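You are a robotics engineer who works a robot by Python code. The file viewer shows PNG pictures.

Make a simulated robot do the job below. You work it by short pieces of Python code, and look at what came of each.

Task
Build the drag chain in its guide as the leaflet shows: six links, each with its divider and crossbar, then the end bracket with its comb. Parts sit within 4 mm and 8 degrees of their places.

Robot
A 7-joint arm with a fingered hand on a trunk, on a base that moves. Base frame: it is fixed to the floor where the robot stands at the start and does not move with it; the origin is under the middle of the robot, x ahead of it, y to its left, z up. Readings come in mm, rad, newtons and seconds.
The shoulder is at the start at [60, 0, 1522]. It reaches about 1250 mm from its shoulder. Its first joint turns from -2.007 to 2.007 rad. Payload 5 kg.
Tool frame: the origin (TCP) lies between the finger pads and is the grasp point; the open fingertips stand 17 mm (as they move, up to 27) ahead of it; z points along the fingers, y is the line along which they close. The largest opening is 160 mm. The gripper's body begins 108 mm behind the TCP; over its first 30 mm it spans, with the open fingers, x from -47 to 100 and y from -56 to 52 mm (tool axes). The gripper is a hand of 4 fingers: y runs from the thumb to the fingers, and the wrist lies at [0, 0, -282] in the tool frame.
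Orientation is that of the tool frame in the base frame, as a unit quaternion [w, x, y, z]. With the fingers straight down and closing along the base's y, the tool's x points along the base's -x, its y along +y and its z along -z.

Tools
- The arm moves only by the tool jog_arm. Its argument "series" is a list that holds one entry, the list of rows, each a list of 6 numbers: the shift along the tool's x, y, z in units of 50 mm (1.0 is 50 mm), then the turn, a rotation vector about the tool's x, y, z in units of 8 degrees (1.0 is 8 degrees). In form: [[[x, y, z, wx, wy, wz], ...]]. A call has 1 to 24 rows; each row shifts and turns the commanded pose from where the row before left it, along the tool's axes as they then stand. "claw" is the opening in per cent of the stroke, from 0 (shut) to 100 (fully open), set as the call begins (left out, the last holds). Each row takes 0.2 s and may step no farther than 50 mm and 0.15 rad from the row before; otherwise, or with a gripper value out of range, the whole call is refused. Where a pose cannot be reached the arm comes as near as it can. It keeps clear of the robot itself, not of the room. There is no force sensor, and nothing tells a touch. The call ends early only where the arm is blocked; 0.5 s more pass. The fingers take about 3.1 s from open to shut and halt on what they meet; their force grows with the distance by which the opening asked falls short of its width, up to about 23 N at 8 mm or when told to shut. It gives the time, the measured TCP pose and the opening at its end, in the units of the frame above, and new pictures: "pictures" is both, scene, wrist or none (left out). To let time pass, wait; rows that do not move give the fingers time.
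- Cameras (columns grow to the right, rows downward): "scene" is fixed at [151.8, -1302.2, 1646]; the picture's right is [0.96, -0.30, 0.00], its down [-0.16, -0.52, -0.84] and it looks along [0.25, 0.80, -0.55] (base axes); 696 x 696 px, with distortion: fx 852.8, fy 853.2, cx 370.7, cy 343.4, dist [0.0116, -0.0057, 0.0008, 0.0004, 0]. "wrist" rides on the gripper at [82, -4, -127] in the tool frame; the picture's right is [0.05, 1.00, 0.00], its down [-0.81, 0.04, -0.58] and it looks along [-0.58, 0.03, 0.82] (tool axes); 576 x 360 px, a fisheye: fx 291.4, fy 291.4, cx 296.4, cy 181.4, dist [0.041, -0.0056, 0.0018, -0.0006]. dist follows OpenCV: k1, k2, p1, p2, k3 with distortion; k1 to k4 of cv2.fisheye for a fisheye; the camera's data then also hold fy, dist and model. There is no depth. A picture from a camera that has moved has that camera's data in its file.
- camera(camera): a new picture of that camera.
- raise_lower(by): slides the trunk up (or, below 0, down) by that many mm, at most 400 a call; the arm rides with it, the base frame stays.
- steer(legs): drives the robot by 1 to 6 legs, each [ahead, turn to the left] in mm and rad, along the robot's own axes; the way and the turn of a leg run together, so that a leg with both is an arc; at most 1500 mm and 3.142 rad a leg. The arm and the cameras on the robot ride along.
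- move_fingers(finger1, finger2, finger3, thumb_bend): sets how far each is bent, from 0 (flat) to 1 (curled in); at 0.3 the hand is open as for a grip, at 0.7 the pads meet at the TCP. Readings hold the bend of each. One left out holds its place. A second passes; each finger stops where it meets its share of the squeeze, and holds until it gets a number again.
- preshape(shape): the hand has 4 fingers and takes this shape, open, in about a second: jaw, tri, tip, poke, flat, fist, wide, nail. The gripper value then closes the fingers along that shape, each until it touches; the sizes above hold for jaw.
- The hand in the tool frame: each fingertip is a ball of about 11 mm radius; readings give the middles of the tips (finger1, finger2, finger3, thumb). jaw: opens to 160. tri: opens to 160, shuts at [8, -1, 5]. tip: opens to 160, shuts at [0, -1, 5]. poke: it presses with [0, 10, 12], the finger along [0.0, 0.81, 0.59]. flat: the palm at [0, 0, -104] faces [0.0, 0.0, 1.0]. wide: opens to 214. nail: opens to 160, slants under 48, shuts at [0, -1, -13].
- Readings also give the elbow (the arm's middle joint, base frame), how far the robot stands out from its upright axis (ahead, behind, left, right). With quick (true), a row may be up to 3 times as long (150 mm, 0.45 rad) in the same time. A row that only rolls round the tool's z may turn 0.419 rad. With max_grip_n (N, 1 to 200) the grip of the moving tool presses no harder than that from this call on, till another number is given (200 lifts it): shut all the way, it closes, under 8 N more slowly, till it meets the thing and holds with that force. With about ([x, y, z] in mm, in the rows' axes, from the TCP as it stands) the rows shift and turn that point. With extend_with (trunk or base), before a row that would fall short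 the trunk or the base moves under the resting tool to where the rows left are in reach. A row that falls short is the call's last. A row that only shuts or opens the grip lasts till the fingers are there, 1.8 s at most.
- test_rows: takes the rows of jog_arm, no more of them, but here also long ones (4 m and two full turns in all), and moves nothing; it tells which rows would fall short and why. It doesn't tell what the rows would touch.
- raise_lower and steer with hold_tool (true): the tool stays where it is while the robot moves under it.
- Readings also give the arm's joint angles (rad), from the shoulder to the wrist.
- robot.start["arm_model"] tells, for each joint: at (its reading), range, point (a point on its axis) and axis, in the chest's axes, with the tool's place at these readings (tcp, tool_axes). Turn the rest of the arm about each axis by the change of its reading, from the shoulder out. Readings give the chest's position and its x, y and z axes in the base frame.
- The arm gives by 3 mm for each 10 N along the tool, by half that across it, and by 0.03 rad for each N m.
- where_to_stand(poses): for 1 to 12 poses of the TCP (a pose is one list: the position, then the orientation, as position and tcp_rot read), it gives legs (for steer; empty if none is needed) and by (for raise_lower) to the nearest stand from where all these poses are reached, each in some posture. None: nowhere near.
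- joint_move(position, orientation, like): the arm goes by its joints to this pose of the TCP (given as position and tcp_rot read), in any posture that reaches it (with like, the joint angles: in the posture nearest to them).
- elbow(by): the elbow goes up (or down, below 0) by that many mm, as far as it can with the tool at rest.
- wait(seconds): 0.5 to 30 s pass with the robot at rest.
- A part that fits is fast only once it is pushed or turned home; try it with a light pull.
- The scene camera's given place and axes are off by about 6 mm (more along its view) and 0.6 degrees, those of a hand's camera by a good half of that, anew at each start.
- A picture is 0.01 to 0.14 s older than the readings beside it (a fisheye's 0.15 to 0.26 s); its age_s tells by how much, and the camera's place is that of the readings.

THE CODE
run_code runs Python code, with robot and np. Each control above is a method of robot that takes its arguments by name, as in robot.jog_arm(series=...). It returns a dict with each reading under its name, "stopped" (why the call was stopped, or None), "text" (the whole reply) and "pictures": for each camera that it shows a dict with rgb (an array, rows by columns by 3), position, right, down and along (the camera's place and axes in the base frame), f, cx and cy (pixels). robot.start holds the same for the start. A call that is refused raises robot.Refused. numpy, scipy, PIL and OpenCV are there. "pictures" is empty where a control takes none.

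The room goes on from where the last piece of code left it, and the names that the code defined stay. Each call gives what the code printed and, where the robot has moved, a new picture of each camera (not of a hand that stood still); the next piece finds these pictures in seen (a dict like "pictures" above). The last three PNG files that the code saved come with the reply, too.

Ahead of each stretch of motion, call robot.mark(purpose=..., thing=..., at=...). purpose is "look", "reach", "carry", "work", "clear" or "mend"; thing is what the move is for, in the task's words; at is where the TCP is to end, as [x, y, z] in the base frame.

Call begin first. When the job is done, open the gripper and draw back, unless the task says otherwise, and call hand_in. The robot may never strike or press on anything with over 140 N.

Request:
begin()

```text
The code runs in /workdir/runs/start0.
time: 0.0
position: [298.8, -671.6, 1117.6]
tcp_rot: [0.001, 0.0, 1.0, 0.0]
finger_gap: 160.0
shape: jaw
bend: [0.3, 0.3, 0.3, 0.3]
fingertips: [[29.6, 89.8, 7.0], [-0.1, 89.7, 7.1], [-29.8, 90.7, 7.0], [-0.1, -91.6, 3.5]]
joint angles: [1.527, 1.021, 0.428, 1.628, -0.637, 0.635, -2.328]
elbow: [97.3, -443.5, 1751.3]
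trunk travel left (down, up): [-877.0, 113.0]
robot x, y, heading: [-3.2, 0.3, 0.002]
stands out: [368.0, 310.0, 350.0, 779.0]
chest position: [-0.5, -0.7, 1521.2]
chest axes: [[1.0, 0.0, 0.0], [0.0, 1.0, 0.0002], [0.0, -0.0002, 1.0]]
at 0 s; pictures: scene, wrist
```

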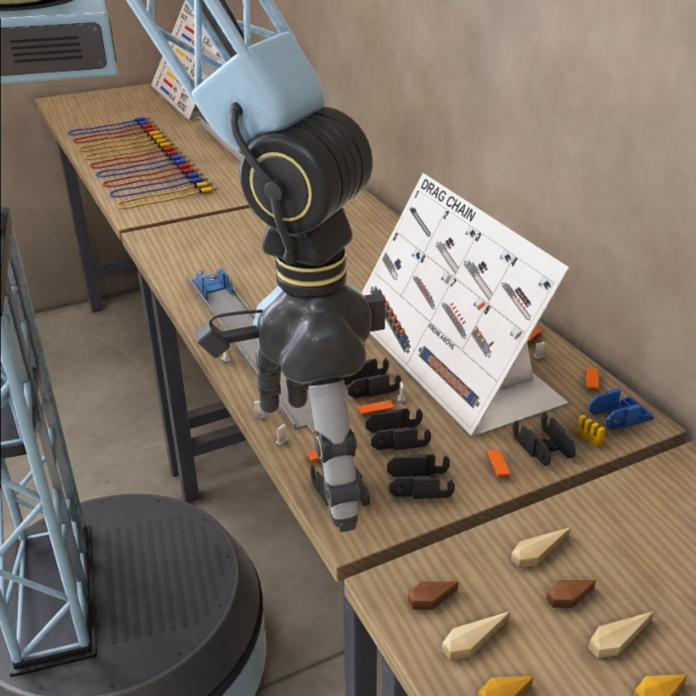

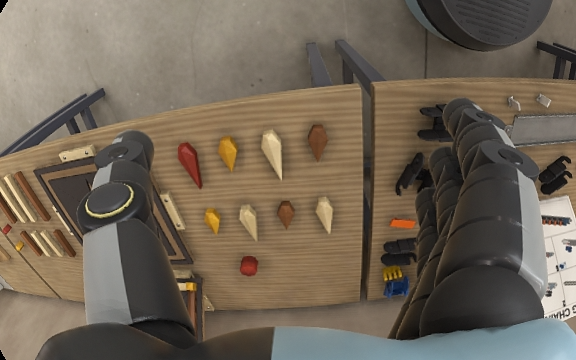

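```python
from PIL import Image
import cv2
print(robot.start.keys())
for k,v in robot.start.items():
    if k not in('pictures','text'): print(k,v)
for k,p in robot.start['pictures'].items():
    print(k,{a:b for a,b in p.items() if a!='rgb'})
def crop(img,box,s,name):
    im=Image.fromarray(img).crop(box); im=im.resize((im.width*s,im.height*s),Image.BICUBIC); im.save(name)
sc=robot.start['pictures']['scene']['rgb']
crop(sc,(350,160,590,440),5,'a.png')
crop(sc,(280,310,696,560),3,'b.png')
crop(sc,(170,240,370,480),5,'c.png')
```

```text
dict_keys(['stopped', 'text', 'time', 'position', 'tcp_rot', 'finger_gap', 'shape', 'bend', 'fingertips', 'joint angles', 'elbow', 'trunk travel left (down, up)', 'robot x, y, heading', 'stands out', 'chest position', 'chest axes', 'pictures', 'arm_model'])
stopped None
time 0.0
position [298.8, -671.6, 1117.6]
tcp_rot [0.001, 0.0, 1.0, 0.0]
finger_gap 160.0
shape jaw
bend [0.3, 0.3, 0.3, 0.3]
fingertips [[29.6, 89.8, 7.0], [-0.1, 89.7, 7.1], [-29.8, 90.7, 7.0], [-0.1, -91.6, 3.5]]
joint angles [1.527, 1.021, 0.428, 1.628, -0.637, 0.635, -2.328]
elbow [97.3, -443.5, 1751.3]
trunk travel left (down, up) [-877.0, 113.0]
robot x, y, heading [-3.2, 0.3, 0.002]
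stands out [368.0, 310.0, 350.0, 779.0]
chest position [-0.5, -0.7, 1521.2]
chest axes [[1.0, 0.0, 0.0], [0.0, 1.0, 0.0002], [0.0, -0.0002, 1.0]]
arm_model {'at': [1.52734, 1.02032, 0.42743, 1.62839, -0.63635, 0.63565, -2.32792], 'range': [[-1.95477, 1.95477], [-0.31416, 2.70526], [-2.56563, 2.56563], [0.03491, 2.56563], [-2.86234, 2.86234], [-2.00713, 2.00713], [-3.00197, 3.00197]], 'point': [[60.0, 0.4, -99.9], [60.0, 0.4, 0.1], [65.5, -127.1, 78.4], [97.3, -444.4, 227.8], [163.7, -542.4, 129.8], [299.0, -670.2, -122.2], [299.1, -670.2, -192.2]], 'axis': [[0.0, -0.0002, -1.0], [0.9991, 0.0435, 0.0], [0.0371, -0.8514, 0.5232], [0.8997, 0.2563, 0.3533], [0.4321, -0.4079, -0.8043], [0.6868, 0.7269, 0.0003], [0.0007, -0.0003, -1.0]], 'slides': [False, False, False, False, False, False, False], 'tcp': [299.2, -670.3, -403.9], 'tool_axes': [[-1.0, 0.0, -0.0007], [0.0, 1.0, -0.0003], [0.0007, -0.0003, -1.0]]}
scene {'position': array([  151.8, -1302.2,  1646. ]), 'right': array([ 0.9551, -0.2962,  0.    ]), 'down': array([-0.1615, -0.5209, -0.8382]), 'along': array([ 0.2482,  0.8006, -0.5453]), 'f': 852.8, 'cx': 370.7, 'cy': 343.4, 'fy': 853.2, 'dist': array([ 0.0116, -0.0057,  0.0008,  0.0004,  0.    ]), 'model': 'radial', 'age_s': 0.104}
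wrist {'position': array([ 217.3, -676.8, 1246.6]), 'right': array([-5.080e-02,  9.987e-01,  5.000e-04]), 'down': array([0.8158, 0.0412, 0.5768]), 'along': array([ 0.5761,  0.0297, -0.8168]), 'f': 291.4, 'cx': 296.4, 'cy': 181.4, 'fy': 291.4, 'dist': array([ 0.041 , -0.0056,  0.0018, -0.0006]), 'model': 'fisheye', 'age_s': 0.231}
at 0 s; pictures: a.png, b.png, c.png
```

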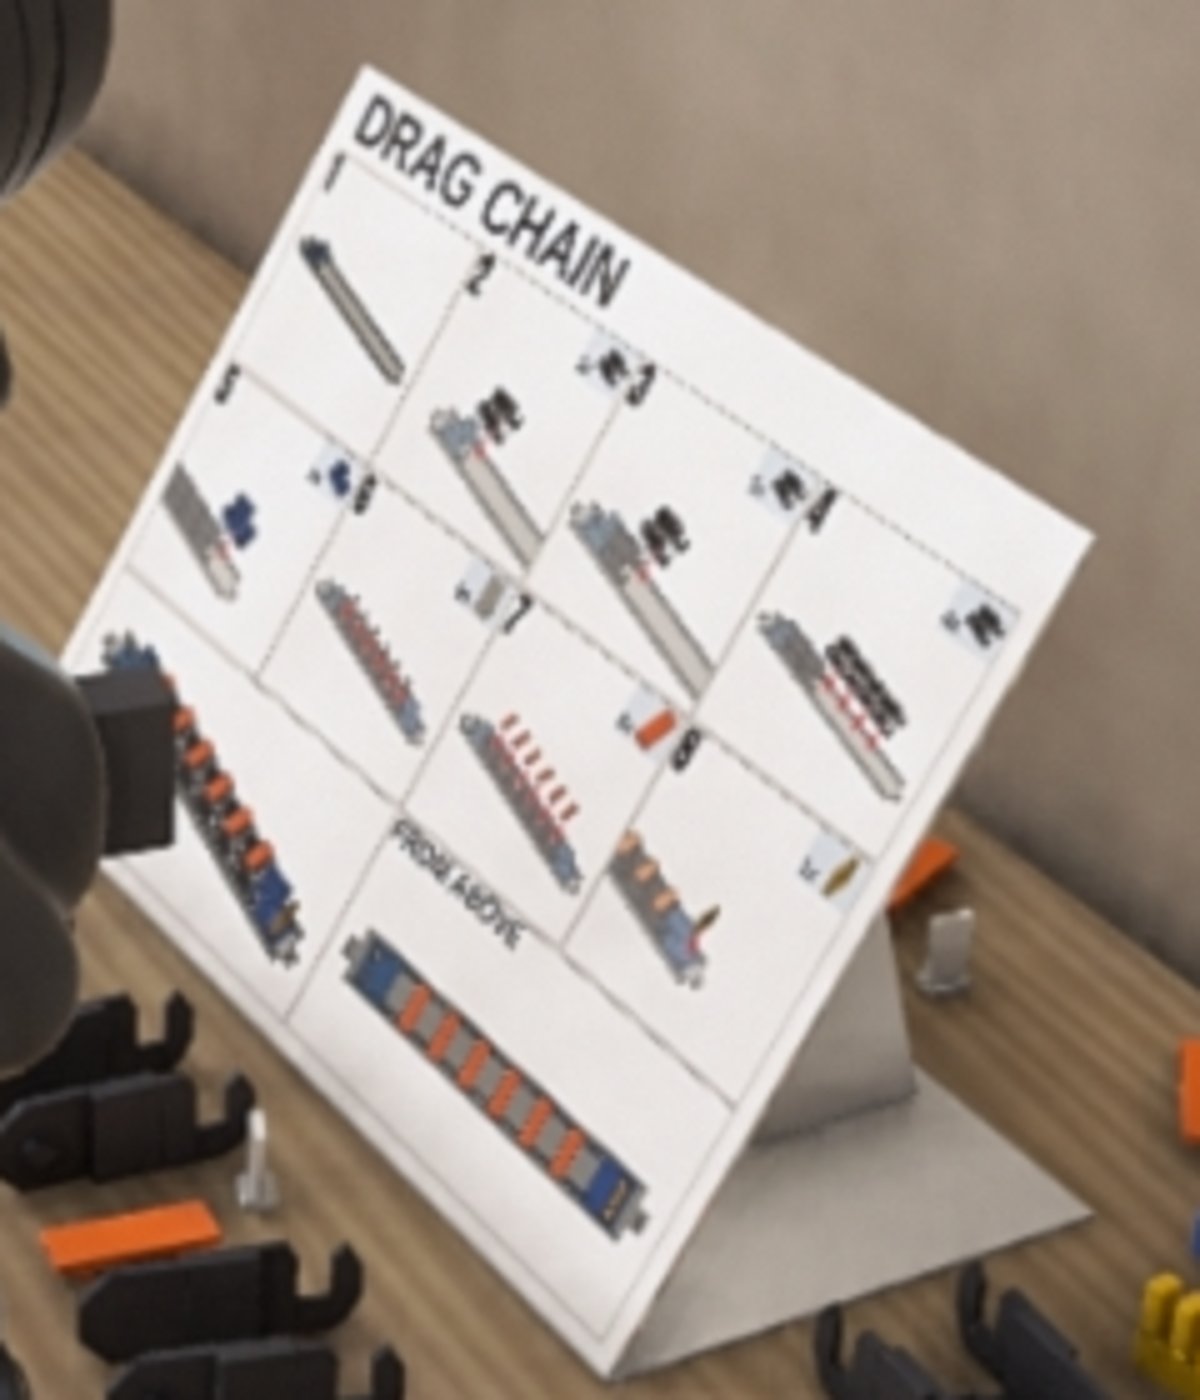

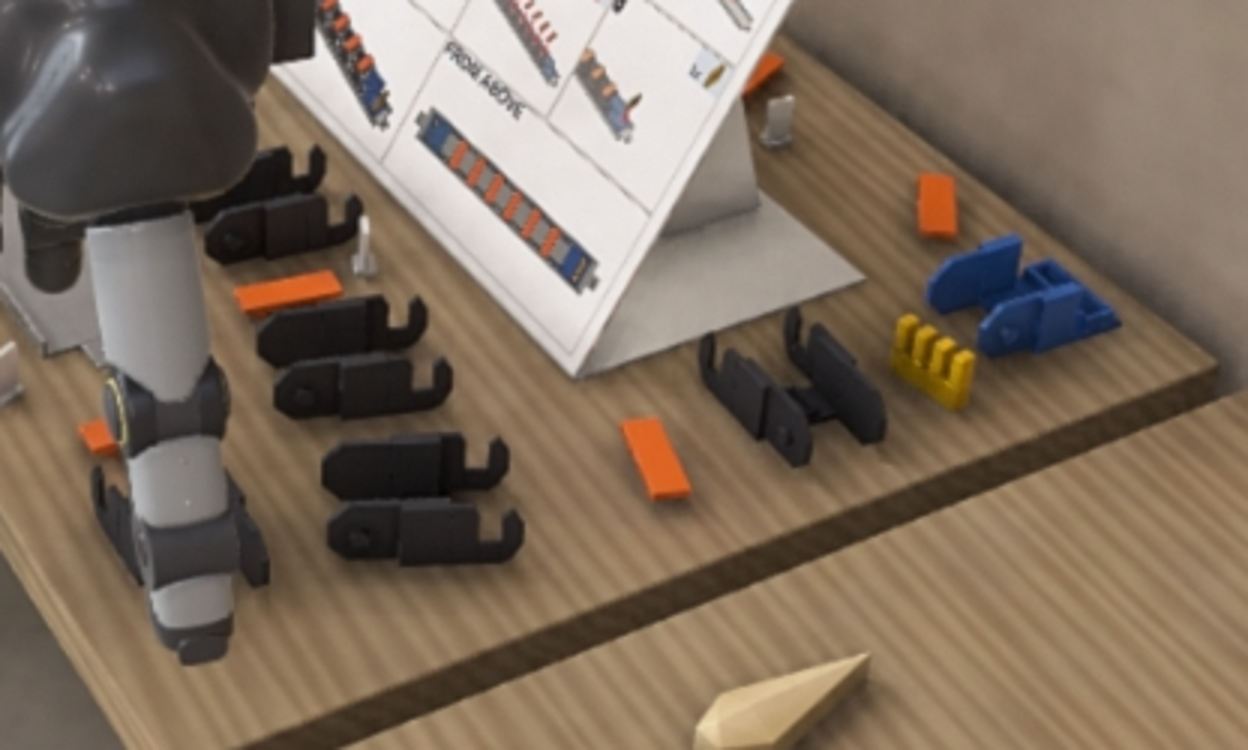

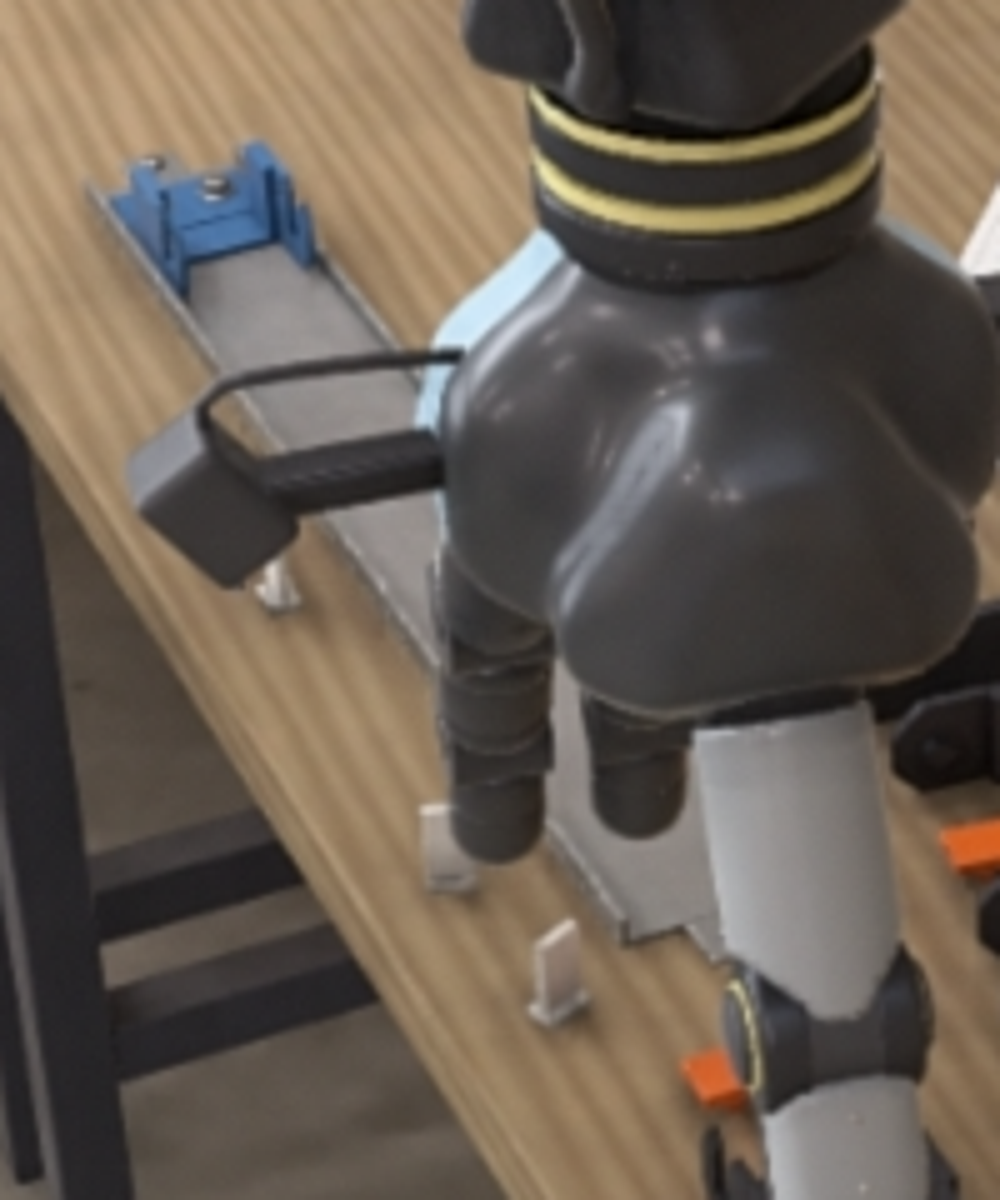

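```python
from scipy.spatial.transform import Rotation as Rot
import pickle, os, math
np.set_printoptions(precision=2,suppress=True,linewidth=160)
def camR(p): 
    M=np.array([p['right'],p['down'],p['along']],float)
    u,s,vt=np.linalg.svd(M); return u@vt
def K(p): return np.array([[p['f'],0,p['cx']],[0,p.get('fy',p['f']),p['cy']],[0,0,1.]])
def proj(p,X):
    X=np.atleast_2d(np.array(X,float)); Xc=(X-p['position'])@camR(p).T
    if p['model']=='fisheye':
        r=np.hypot(Xc[:,0],Xc[:,1]); th=np.arctan2(r,Xc[:,2]); k=p['dist']
        td=th*(1+k[0]*th**2+k[1]*th**4+k[2]*th**6+k[3]*th**8); s=td/np.maximum(r,1e-9)
        return np.c_[p['f']*Xc[:,0]*s+p['cx'],p['fy']*Xc[:,1]*s+p['cy']]
    x=Xc[:,0]/Xc[:,2]; y=Xc[:,1]/Xc[:,2]; k1,k2,p1,p2,k3=p['dist']; r2=x*x+y*y
    d=1+k1*r2+k2*r2**2+k3*r2**3
    xd=x*d+2*p1*x*y+p2*(r2+2*x*x); yd=y*d+p1*(r2+2*y*y)+2*p2*x*y
    return np.c_[p['f']*xd+p['cx'],p['fy']*yd+p['cy']]
def ray(p,uv):
    uv=np.atleast_2d(np.array(uv,float))
    if p['model']=='fisheye':
        x=(uv[:,0]-p['cx'])/p['f']; y=(uv[:,1]-p['cy'])/p['fy']; td=np.hypot(x,y); th=td.copy(); k=p['dist']
        for i in range(20): th=td/(1+k[0]*th**2+k[1]*th**4+k[2]*th**6+k[3]*th**8)
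        s=np.sin(th)/np.maximum(td,1e-9); d=np.c_[x*s,y*s,np.cos(th)]
    else:
        n=cv2.undistortPoints(uv.reshape(-1,1,2),K(p),np.array(p['dist'])).reshape(-1,2)
        d=np.c_[n,np.ones(len(n))]; d/=np.linalg.norm(d,axis=1)[:,None]
    return d@camR(p)
def onz(p,uv,z):
    d=ray(p,uv); t=(z-p['position'][2])/d[:,2]; return p['position']+d*t[:,None]
def tri(obs):
    A=np.zeros((3,3));b=np.zeros(3)
    for p,uv in obs:
        d=ray(p,uv)[0]; M=np.eye(3)-np.outer(d,d); A+=M; b+=M@p['position']
    X=np.linalg.solve(A,b)
    return X,[ (proj(p,X)[0]-np.array(uv)).round(1) for p,uv in obs]
S0=robot.start['pictures']['scene']; W0=robot.start['pictures']['wrist']
print(tri([(S0,(498.5,462)),(W0,(402,223))]))
print(tri([(S0,(591,428)),(W0,(393,273))]))
print(tri([(S0,(336,570)),(W0,(372,81))]))
print(tri([(S0,(281,434)),(W0,(514,102))]))
crop(W0['rgb'],(350,60,576,330),5,'a.png')
```

```text
(array([ 623.85, -428.71,  804.7 ]), [array([ 0.8, -2.1]), array([-0.7, -1.4])])
(array([ 790.54, -404.73,  812.6 ]), [array([ 0.5, -2.5]), array([-0.8, -1.3])])
(array([ 337.14, -547.18,  786.33]), [array([-0.8,  0.4]), array([-0. ,  0.7])])
(array([ 329.62, -255.81,  792.12]), [array([ 1. , -0.7]), array([-0., -1.])])
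at 0 s; pictures: a.png
```

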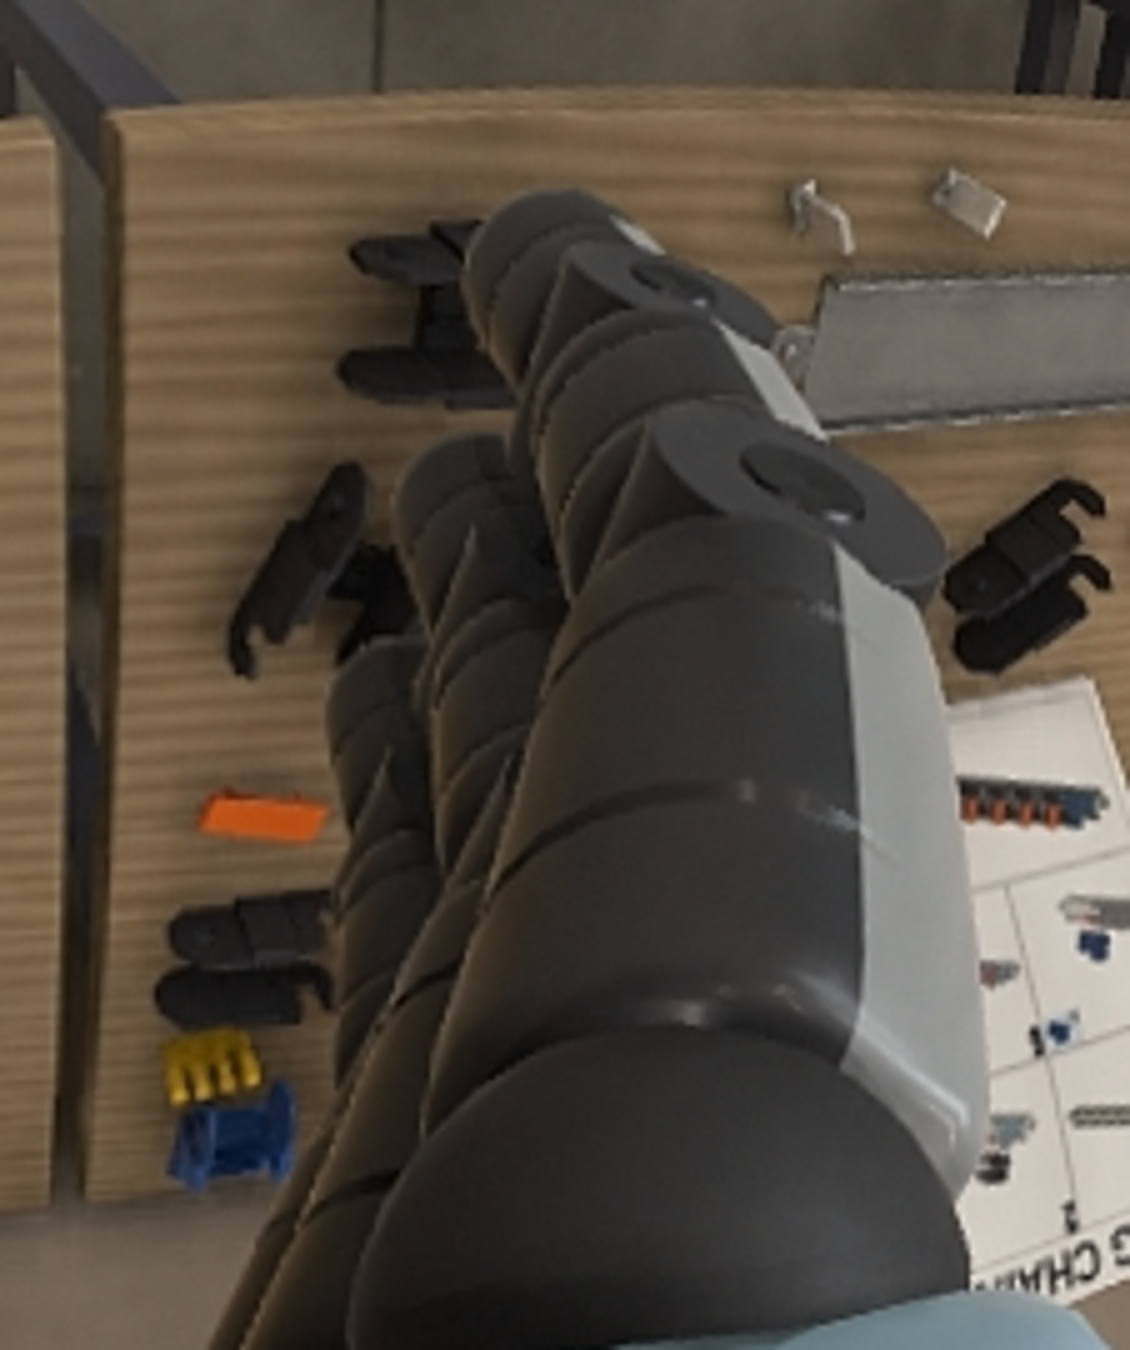

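```python
from PIL import ImageDraw
def ortho(p,xr,yr,z,s,name=None,grid=50,gamma=1.0):
    # picture: up = +x, left = +y
    xs=np.arange(xr[1],xr[0],-1/s); ys=np.arange(yr[1],yr[0],-1/s)
    Y,X=np.meshgrid(ys,xs); P=np.c_[X.ravel(),Y.ravel(),np.full(X.size,z)]
    uv=proj(p,P).astype(np.float32)
    img=cv2.remap(p['rgb'],uv[:,0].reshape(X.shape),uv[:,1].reshape(X.shape),cv2.INTER_CUBIC)
    if gamma!=1: img=(255*(img/255.)**gamma).astype(np.uint8)
    im=Image.fromarray(img); 
    if grid:
        d=ImageDraw.Draw(im)
        for x in range(int(np.ceil(xr[0]/grid)*grid),int(xr[1])+1,grid):
            for y in range(int(np.ceil(yr[0]/grid)*grid),int(yr[1])+1,grid):
                u=(yr[1]-y)*s; v=(xr[1]-x)*s; d.line([u-3,v,u+3,v],fill=(0,255,0)); d.line([u,v-3,u,v+3],fill=(0,255,0))
            d.text((2,(xr[1]-x)*s-5),str(x),fill=(255,255,0))
        for y in range(int(np.ceil(yr[0]/grid)*grid),int(yr[1])+1,grid): d.text(((yr[1]-y)*s-10,2),str(y),fill=(255,255,0))
    if name: im.save(name)
    return im
ortho(S0,(250,1000),(-600,500),790,1.3,'a.png')
for uv in [(422,173),(568,267),(471,435),(362,322),(568,402)]: print(uv,onz(S0,uv,790))
```

```text
(422, 173) [[917.17 706.36 790.  ]]
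(568, 267) [[1031.82  115.27  790.  ]]
(471, 435) [[ 614.23 -345.61  790.  ]]
(362, 322) [[547.79  31.14 790.  ]]
(568, 402) [[ 802.04 -313.25  790.  ]]
at 0 s; pictures: a.png
```

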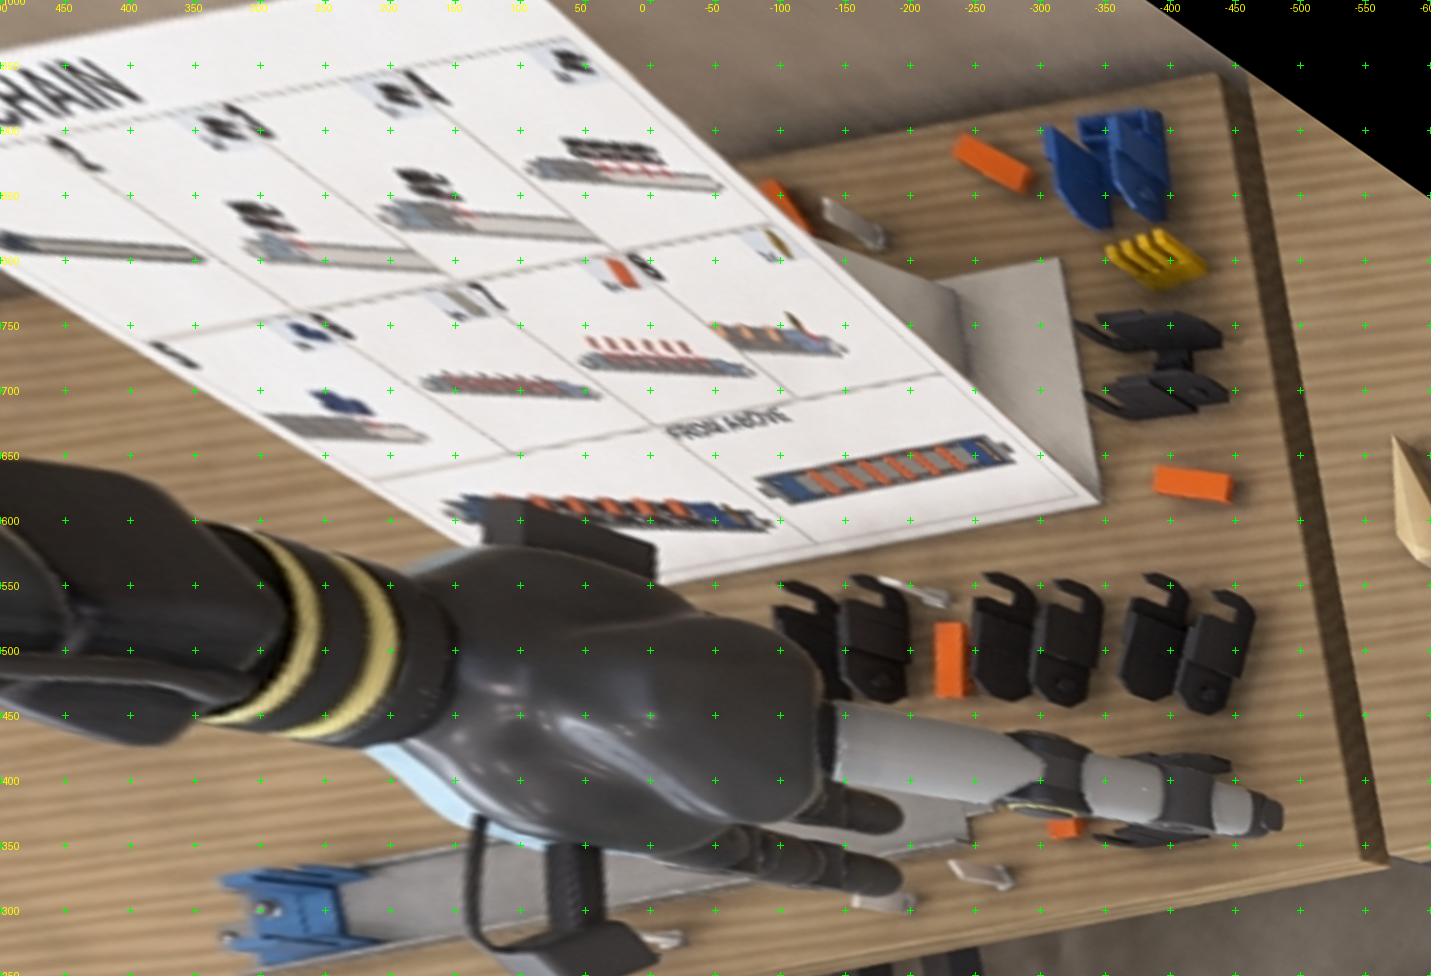

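```python
from scipy.spatial.transform import Slerp
def q2R(q): return Rot.from_quat([q[1],q[2],q[3],q[0]])
def R2q(R): q=R.as_quat(); return [q[3],q[0],q[1],q[2]]
RD=Rot.from_matrix(np.diag([-1.,1,-1]))
def ori(yaw=0,tilt=0,roll=0):
    # yaw about base z (deg); tilt>0: fingers lean to where the camera looks (tool -x); roll about tool x
    return Rot.from_euler('z',yaw,degrees=True)*RD*Rot.from_euler('y',-tilt,degrees=True)*Rot.from_euler('x',roll,degrees=True)
st={'p':np.array(robot.start['position'],float),'R':q2R(robot.start['tcp_rot']),'last':robot.start}
PICS={}
def rows_for(poses,p0=None,R0=None):
    p=st['p'].copy() if p0 is None else p0; R=st['R'] if R0 is None else R0; rows=[]
    for q,Q in poses:
        s=R.inv().apply(np.array(q)-p)/50; w=(R.inv()*Q).as_rotvec()/np.radians(8)
        rows.append([float(x) for x in np.r_[s,w]]); p=np.array(q,float); R=Q
    return rows
def plan(wps,step=42,astep=0.135,blend=40,ease=True,p0=None,R0=None):
    # wps: list of (p,R); smooth path with rounded corners
    P=[st['p'].copy() if p0 is None else np.array(p0,float)]+[np.array(w[0],float) for w in wps]; Q=[st['R'] if R0 is None else R0]+[w[1] for w in wps]
    n=len(P)-1; sl=Slerp(np.arange(n+1),Rot.concatenate(Q))
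    ts=np.linspace(0,n,200*n+1); pts=np.array([np.interp(ts,np.arange(n+1),[p[i] for p in P]) for i in range(3)]).T
    for k in range(1,n):
        a=P[k-1]-P[k]; b=P[k+1]-P[k]; la=np.linalg.norm(a); lb=np.linalg.norm(b)
        if la<1e-3 or lb<1e-3: continue
        r=min(blend,0.5*la,0.5*lb); t0=k-r/la; t1=k+r/lb; m=(ts>=t0)&(ts<=t1); u=((ts[m]-t0)/(t1-t0))[:,None]
        pts[m]=(1-u)**2*(P[k]+a/la*r)+2*u*(1-u)*P[k]+u**2*(P[k]+b/lb*r)
    Rs=sl(ts); dl=np.linalg.norm(np.diff(pts,axis=0),axis=1)/step; da=(Rs[:-1].inv()*Rs[1:]).magnitude()/astep
    c=np.r_[0,np.cumsum(np.maximum(dl,da)+1e-9)]; L=c[-1]
    if ease and L>1.5:
        N=int(np.ceil(L+1.0)); w=np.ones(N); w[0]=0.55; w[-1]=0.45
    else: N=max(1,int(np.ceil(L-1e-6))); w=np.ones(N)
    cs=np.cumsum(w)/w.sum()*L; tt=np.interp(cs,c,ts); tt[-1]=n
    return [(np.array([np.interp(t,ts,pts[:,i]) for i in range(3)]),sl(t)) for t in tt]
def show(r):
    p=np.array(r['position']); R=q2R(r['tcp_rot'])
    print('t',r['time'],'pos',p,'err',p-st['p'],'rot err(deg, base)',np.degrees((R*st['R'].inv()).as_rotvec()),'gap',r['finger_gap'],'stopped',r['stopped'])
def run(poses,claw=None,pics=None,name=None,grip=None,quiet=False,**kw):
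    r=None
    for i in range(0,len(poses),24):
        ch=poses[i:i+24]; a=dict(series=[rows_for(ch)]); a.update(kw)
        if claw is not None and i==0: a['claw']=claw
        if grip is not None and i==0: a['max_grip_n']=grip
        r=robot.jog_arm(**a); st['p']=np.array(ch[-1][0],float); st['R']=ch[-1][1]; st['last']=r
        if r['stopped']:
            print('STOPPED',r['text']); break
    if not quiet: show(r)
    if name: snap(name)
    return r
def snap(name,cams=('wrist','scene')):
    for c in cams:
        r=robot.camera(camera=c); pc=dict(r['pictures'][c]); pc['tcp']=np.array(st['last']['position']); pc['q']=st['last']['tcp_rot']; pc['tips']=st['last'].get('fingertips'); PICS[name+'_'+c[0]]=pc
def go(wps,claw=None,name=None,grip=None,**kw):
    return run(plan(wps,**kw),claw=claw,name=name,grip=grip)
def test(wps,**kw):
    print(robot.test_rows(series=[rows_for(wps)])['text'])
PICS['s0_s']=S0; PICS['s0_w']=W0
# leaflet plane
u=np.array([-0.173,0.985,0]); c0=np.array([614,-346,790.])
d=ray(S0,(568,267))[0]; t=((c0-S0['position'])@u)/(d@u); top=S0['position']+t*d; print(top)
v=(top-c0)/np.linalg.norm(top-c0); nrm=np.cross(v,u); print(v,nrm,np.linalg.norm(top-c0))
d=ray(S0,(422,173))[0]; t=((c0-S0['position'])@nrm)/(d@nrm); print(S0['position']+t*d, (S0['position']+t*d-c0)@u,(S0['position']+t*d-c0)@v)
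print(ori(10,30).apply([0,0,1]))
test([((420,-330,1020),ori(10,10)),((520,-250,990),ori(10,28)),((490,-70,990),ori(10,28))])
```

```text
[ 761.53 -320.09 1052.91]
[0.49 0.09 0.87] [-0.86 -0.15  0.5 ] 302.5879511358863
[ 685.66   98.8  1048.93] 425.7325602051342 298.0030673288663
[ 0.49  0.09 -0.87]
every row is in reach
fingertips at the last pose, as now bent (base frame): [[452.0, 16.0, 970.0], [478.0, 20.0, 984.0], [504.0, 25.0, 998.0], [508.0, -159.0, 987.0]]
at 0 s; pictures: scene, wrist
```

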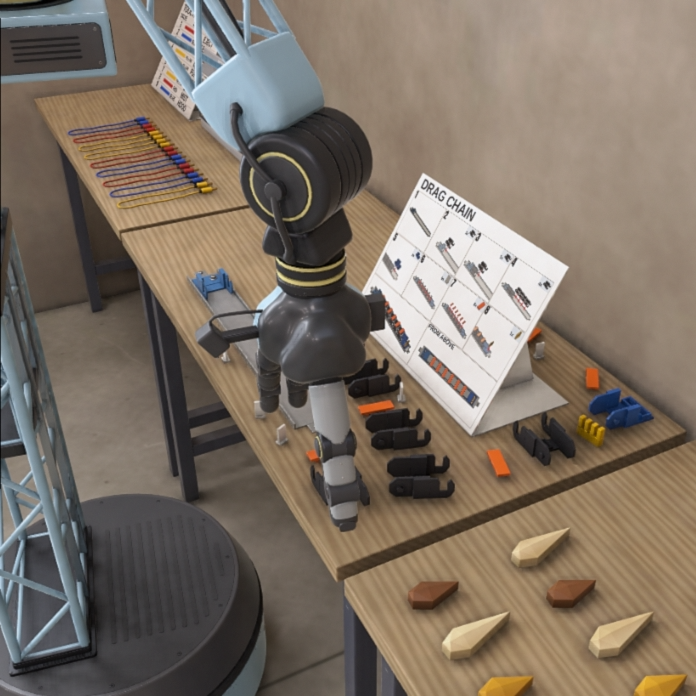

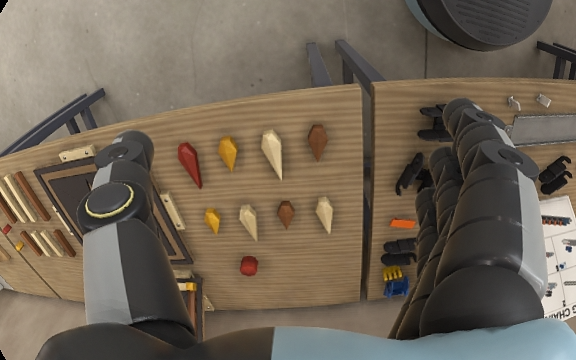

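```python
robot.mark(purpose='look',thing='leaflet',at=[590,-240,955])
go([((430,-420,1000),ori(10,5))],name='l1')
go([((590,-240,955),ori(10,25))],name='l2')
def big(name,s=2,box=None,out='a.png',gamma=1.0):
    img=PICS[name]['rgb']
    if gamma!=1: img=(255*(img/255.)**gamma).astype(np.uint8)
    im=Image.fromarray(img)
    if box: im=im.crop(box)
    im=im.resize((int(im.width*s),int(im.height*s)),Image.BICUBIC); im.save(out); return im
big('l1_w',2.5,gamma=0.7)
def rect(p,o,e1,e2,r1,r2,s,out,gamma=1.0):
    a=np.arange(r1[0],r1[1],1/s); b=np.arange(r2[0],r2[1],1/s); A,B=np.meshgrid(a,b)
    P=o+A.reshape(-1,1)*e1+B.reshape(-1,1)*e2; uv=proj(p,P).astype(np.float32)
    img=cv2.remap(p['rgb'],uv[:,0].reshape(A.shape),uv[:,1].reshape(A.shape),cv2.INTER_CUBIC)
    if gamma!=1: img=(255*(img/255.)**gamma).astype(np.uint8)
    im=Image.fromarray(img)
    if out: im.save(out)
    return im
LC0,LU,LV,LN=c0.copy(),u.copy(),v.copy(),nrm.copy()
rect(PICS['l2_w'],LC0,-LU,-LV,(-280,20),(-310,10),4,'b.png')
```

```text
t 2.5 pos [ 429.9 -417.8 1000.3] err [-0.1  2.2  0.3] rot err(deg, base) [ 0.    0.28 -0.12] gap 160.0 stopped None
t 4.3 pos [ 588.7 -239.3  955.7] err [-1.3  0.7  0.7] rot err(deg, base) [-0.11  0.18 -0.03] gap 160.0 stopped None
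at 4 s; pictures: scene, wrist, a.png, b.png
```

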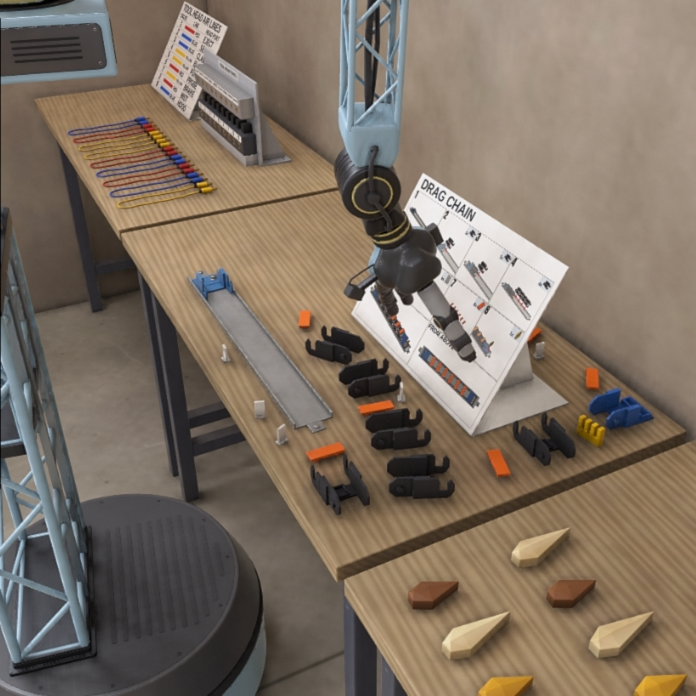

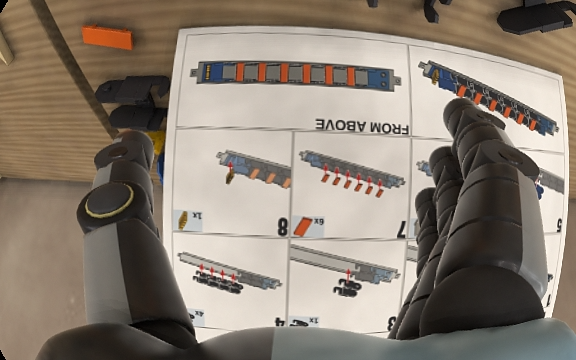

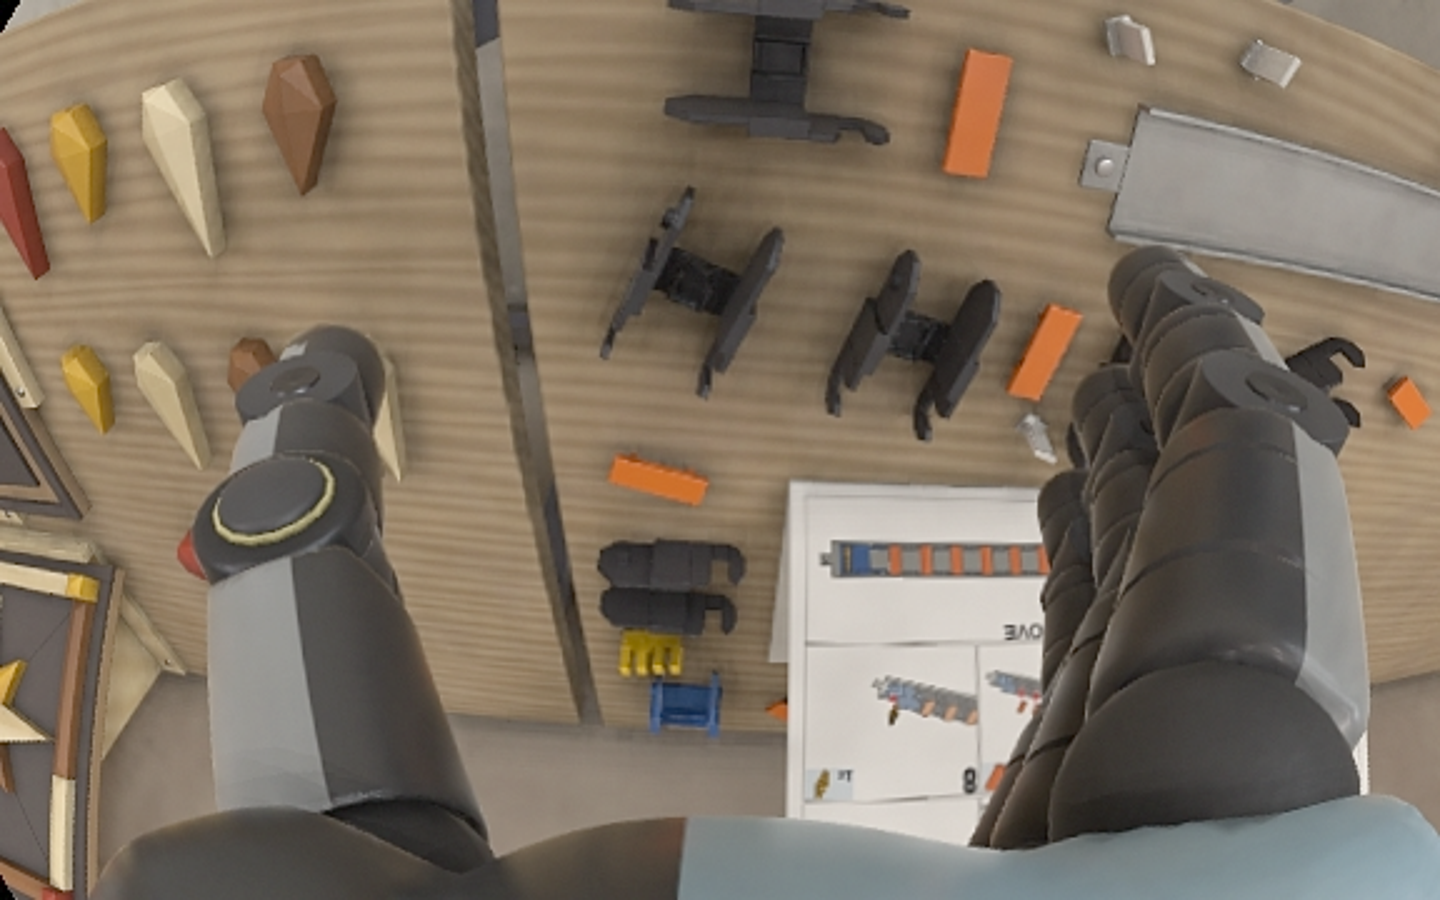

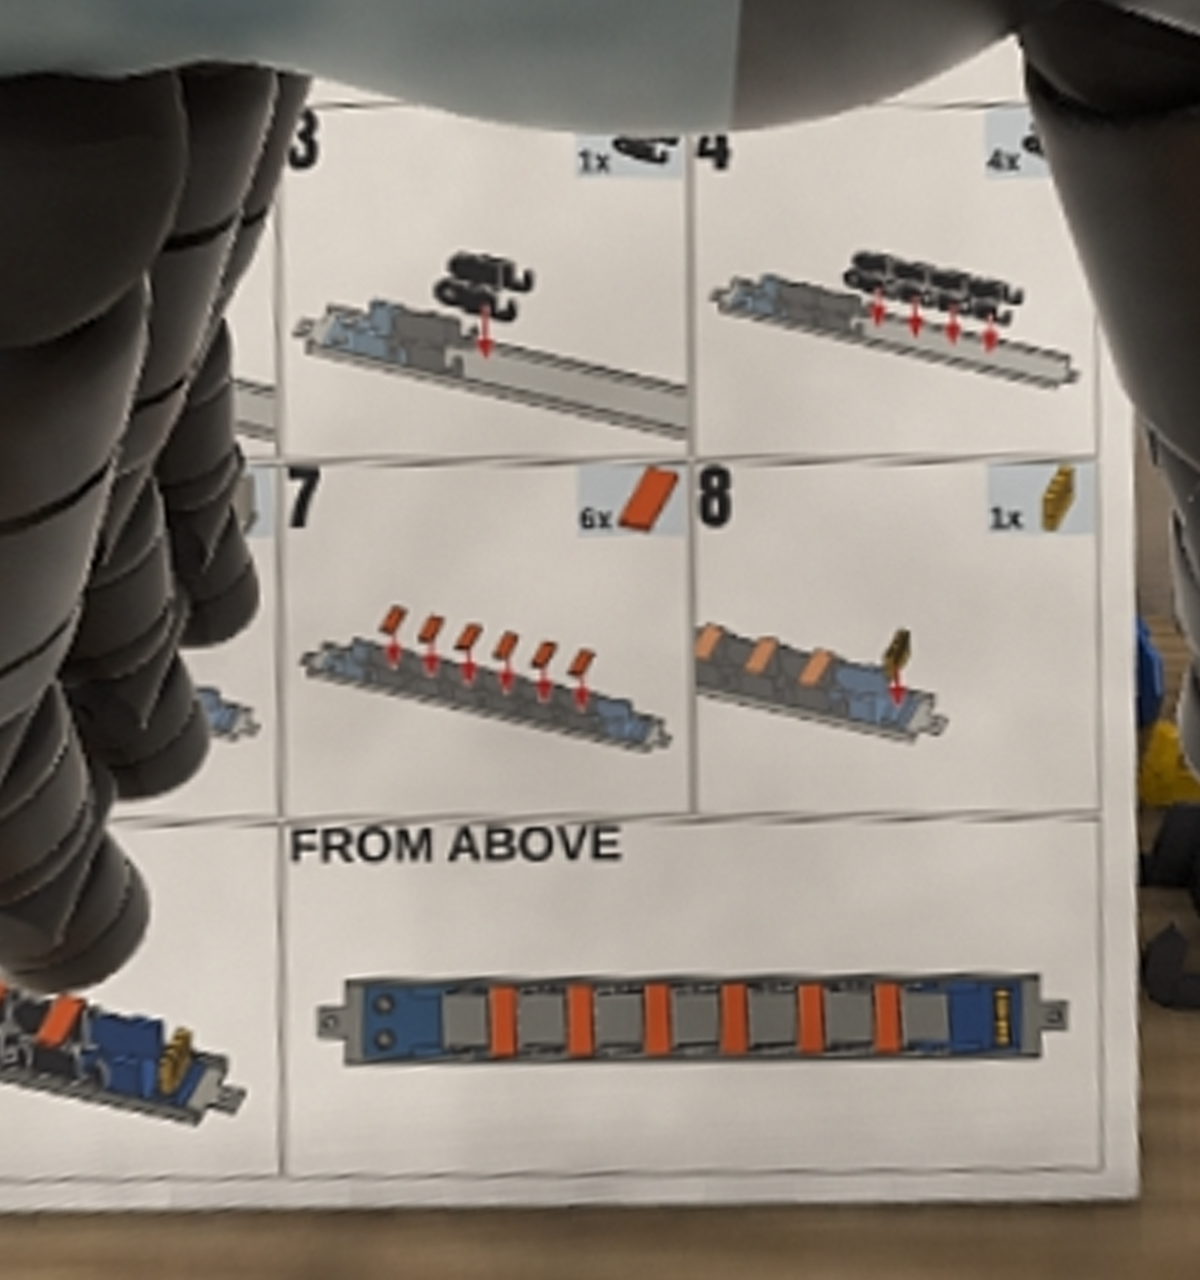

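```python
tgt=np.array([590,-240,955.])+190*LU+12*LV-10*LN
robot.mark(purpose='look',thing='leaflet',at=tgt.tolist())
go([(tgt,ori(10,27))],name='l3')
rect(PICS['l3_w'],LC0,-LU,-LV,(-440,-190),(-310,10),5,'b.png')
ortho(PICS['l2_s'],(230,950),(-560,400),790,1.6,'a.png')
```

```text
t 5.8 pos [572.8 -50.5 960.7] err [ 1.26 -0.18  0.22] rot err(deg, base) [ 0.18 -0.03 -0.4 ] gap 160.0 stopped None
at 6 s; pictures: scene, wrist, b.png, a.png
```

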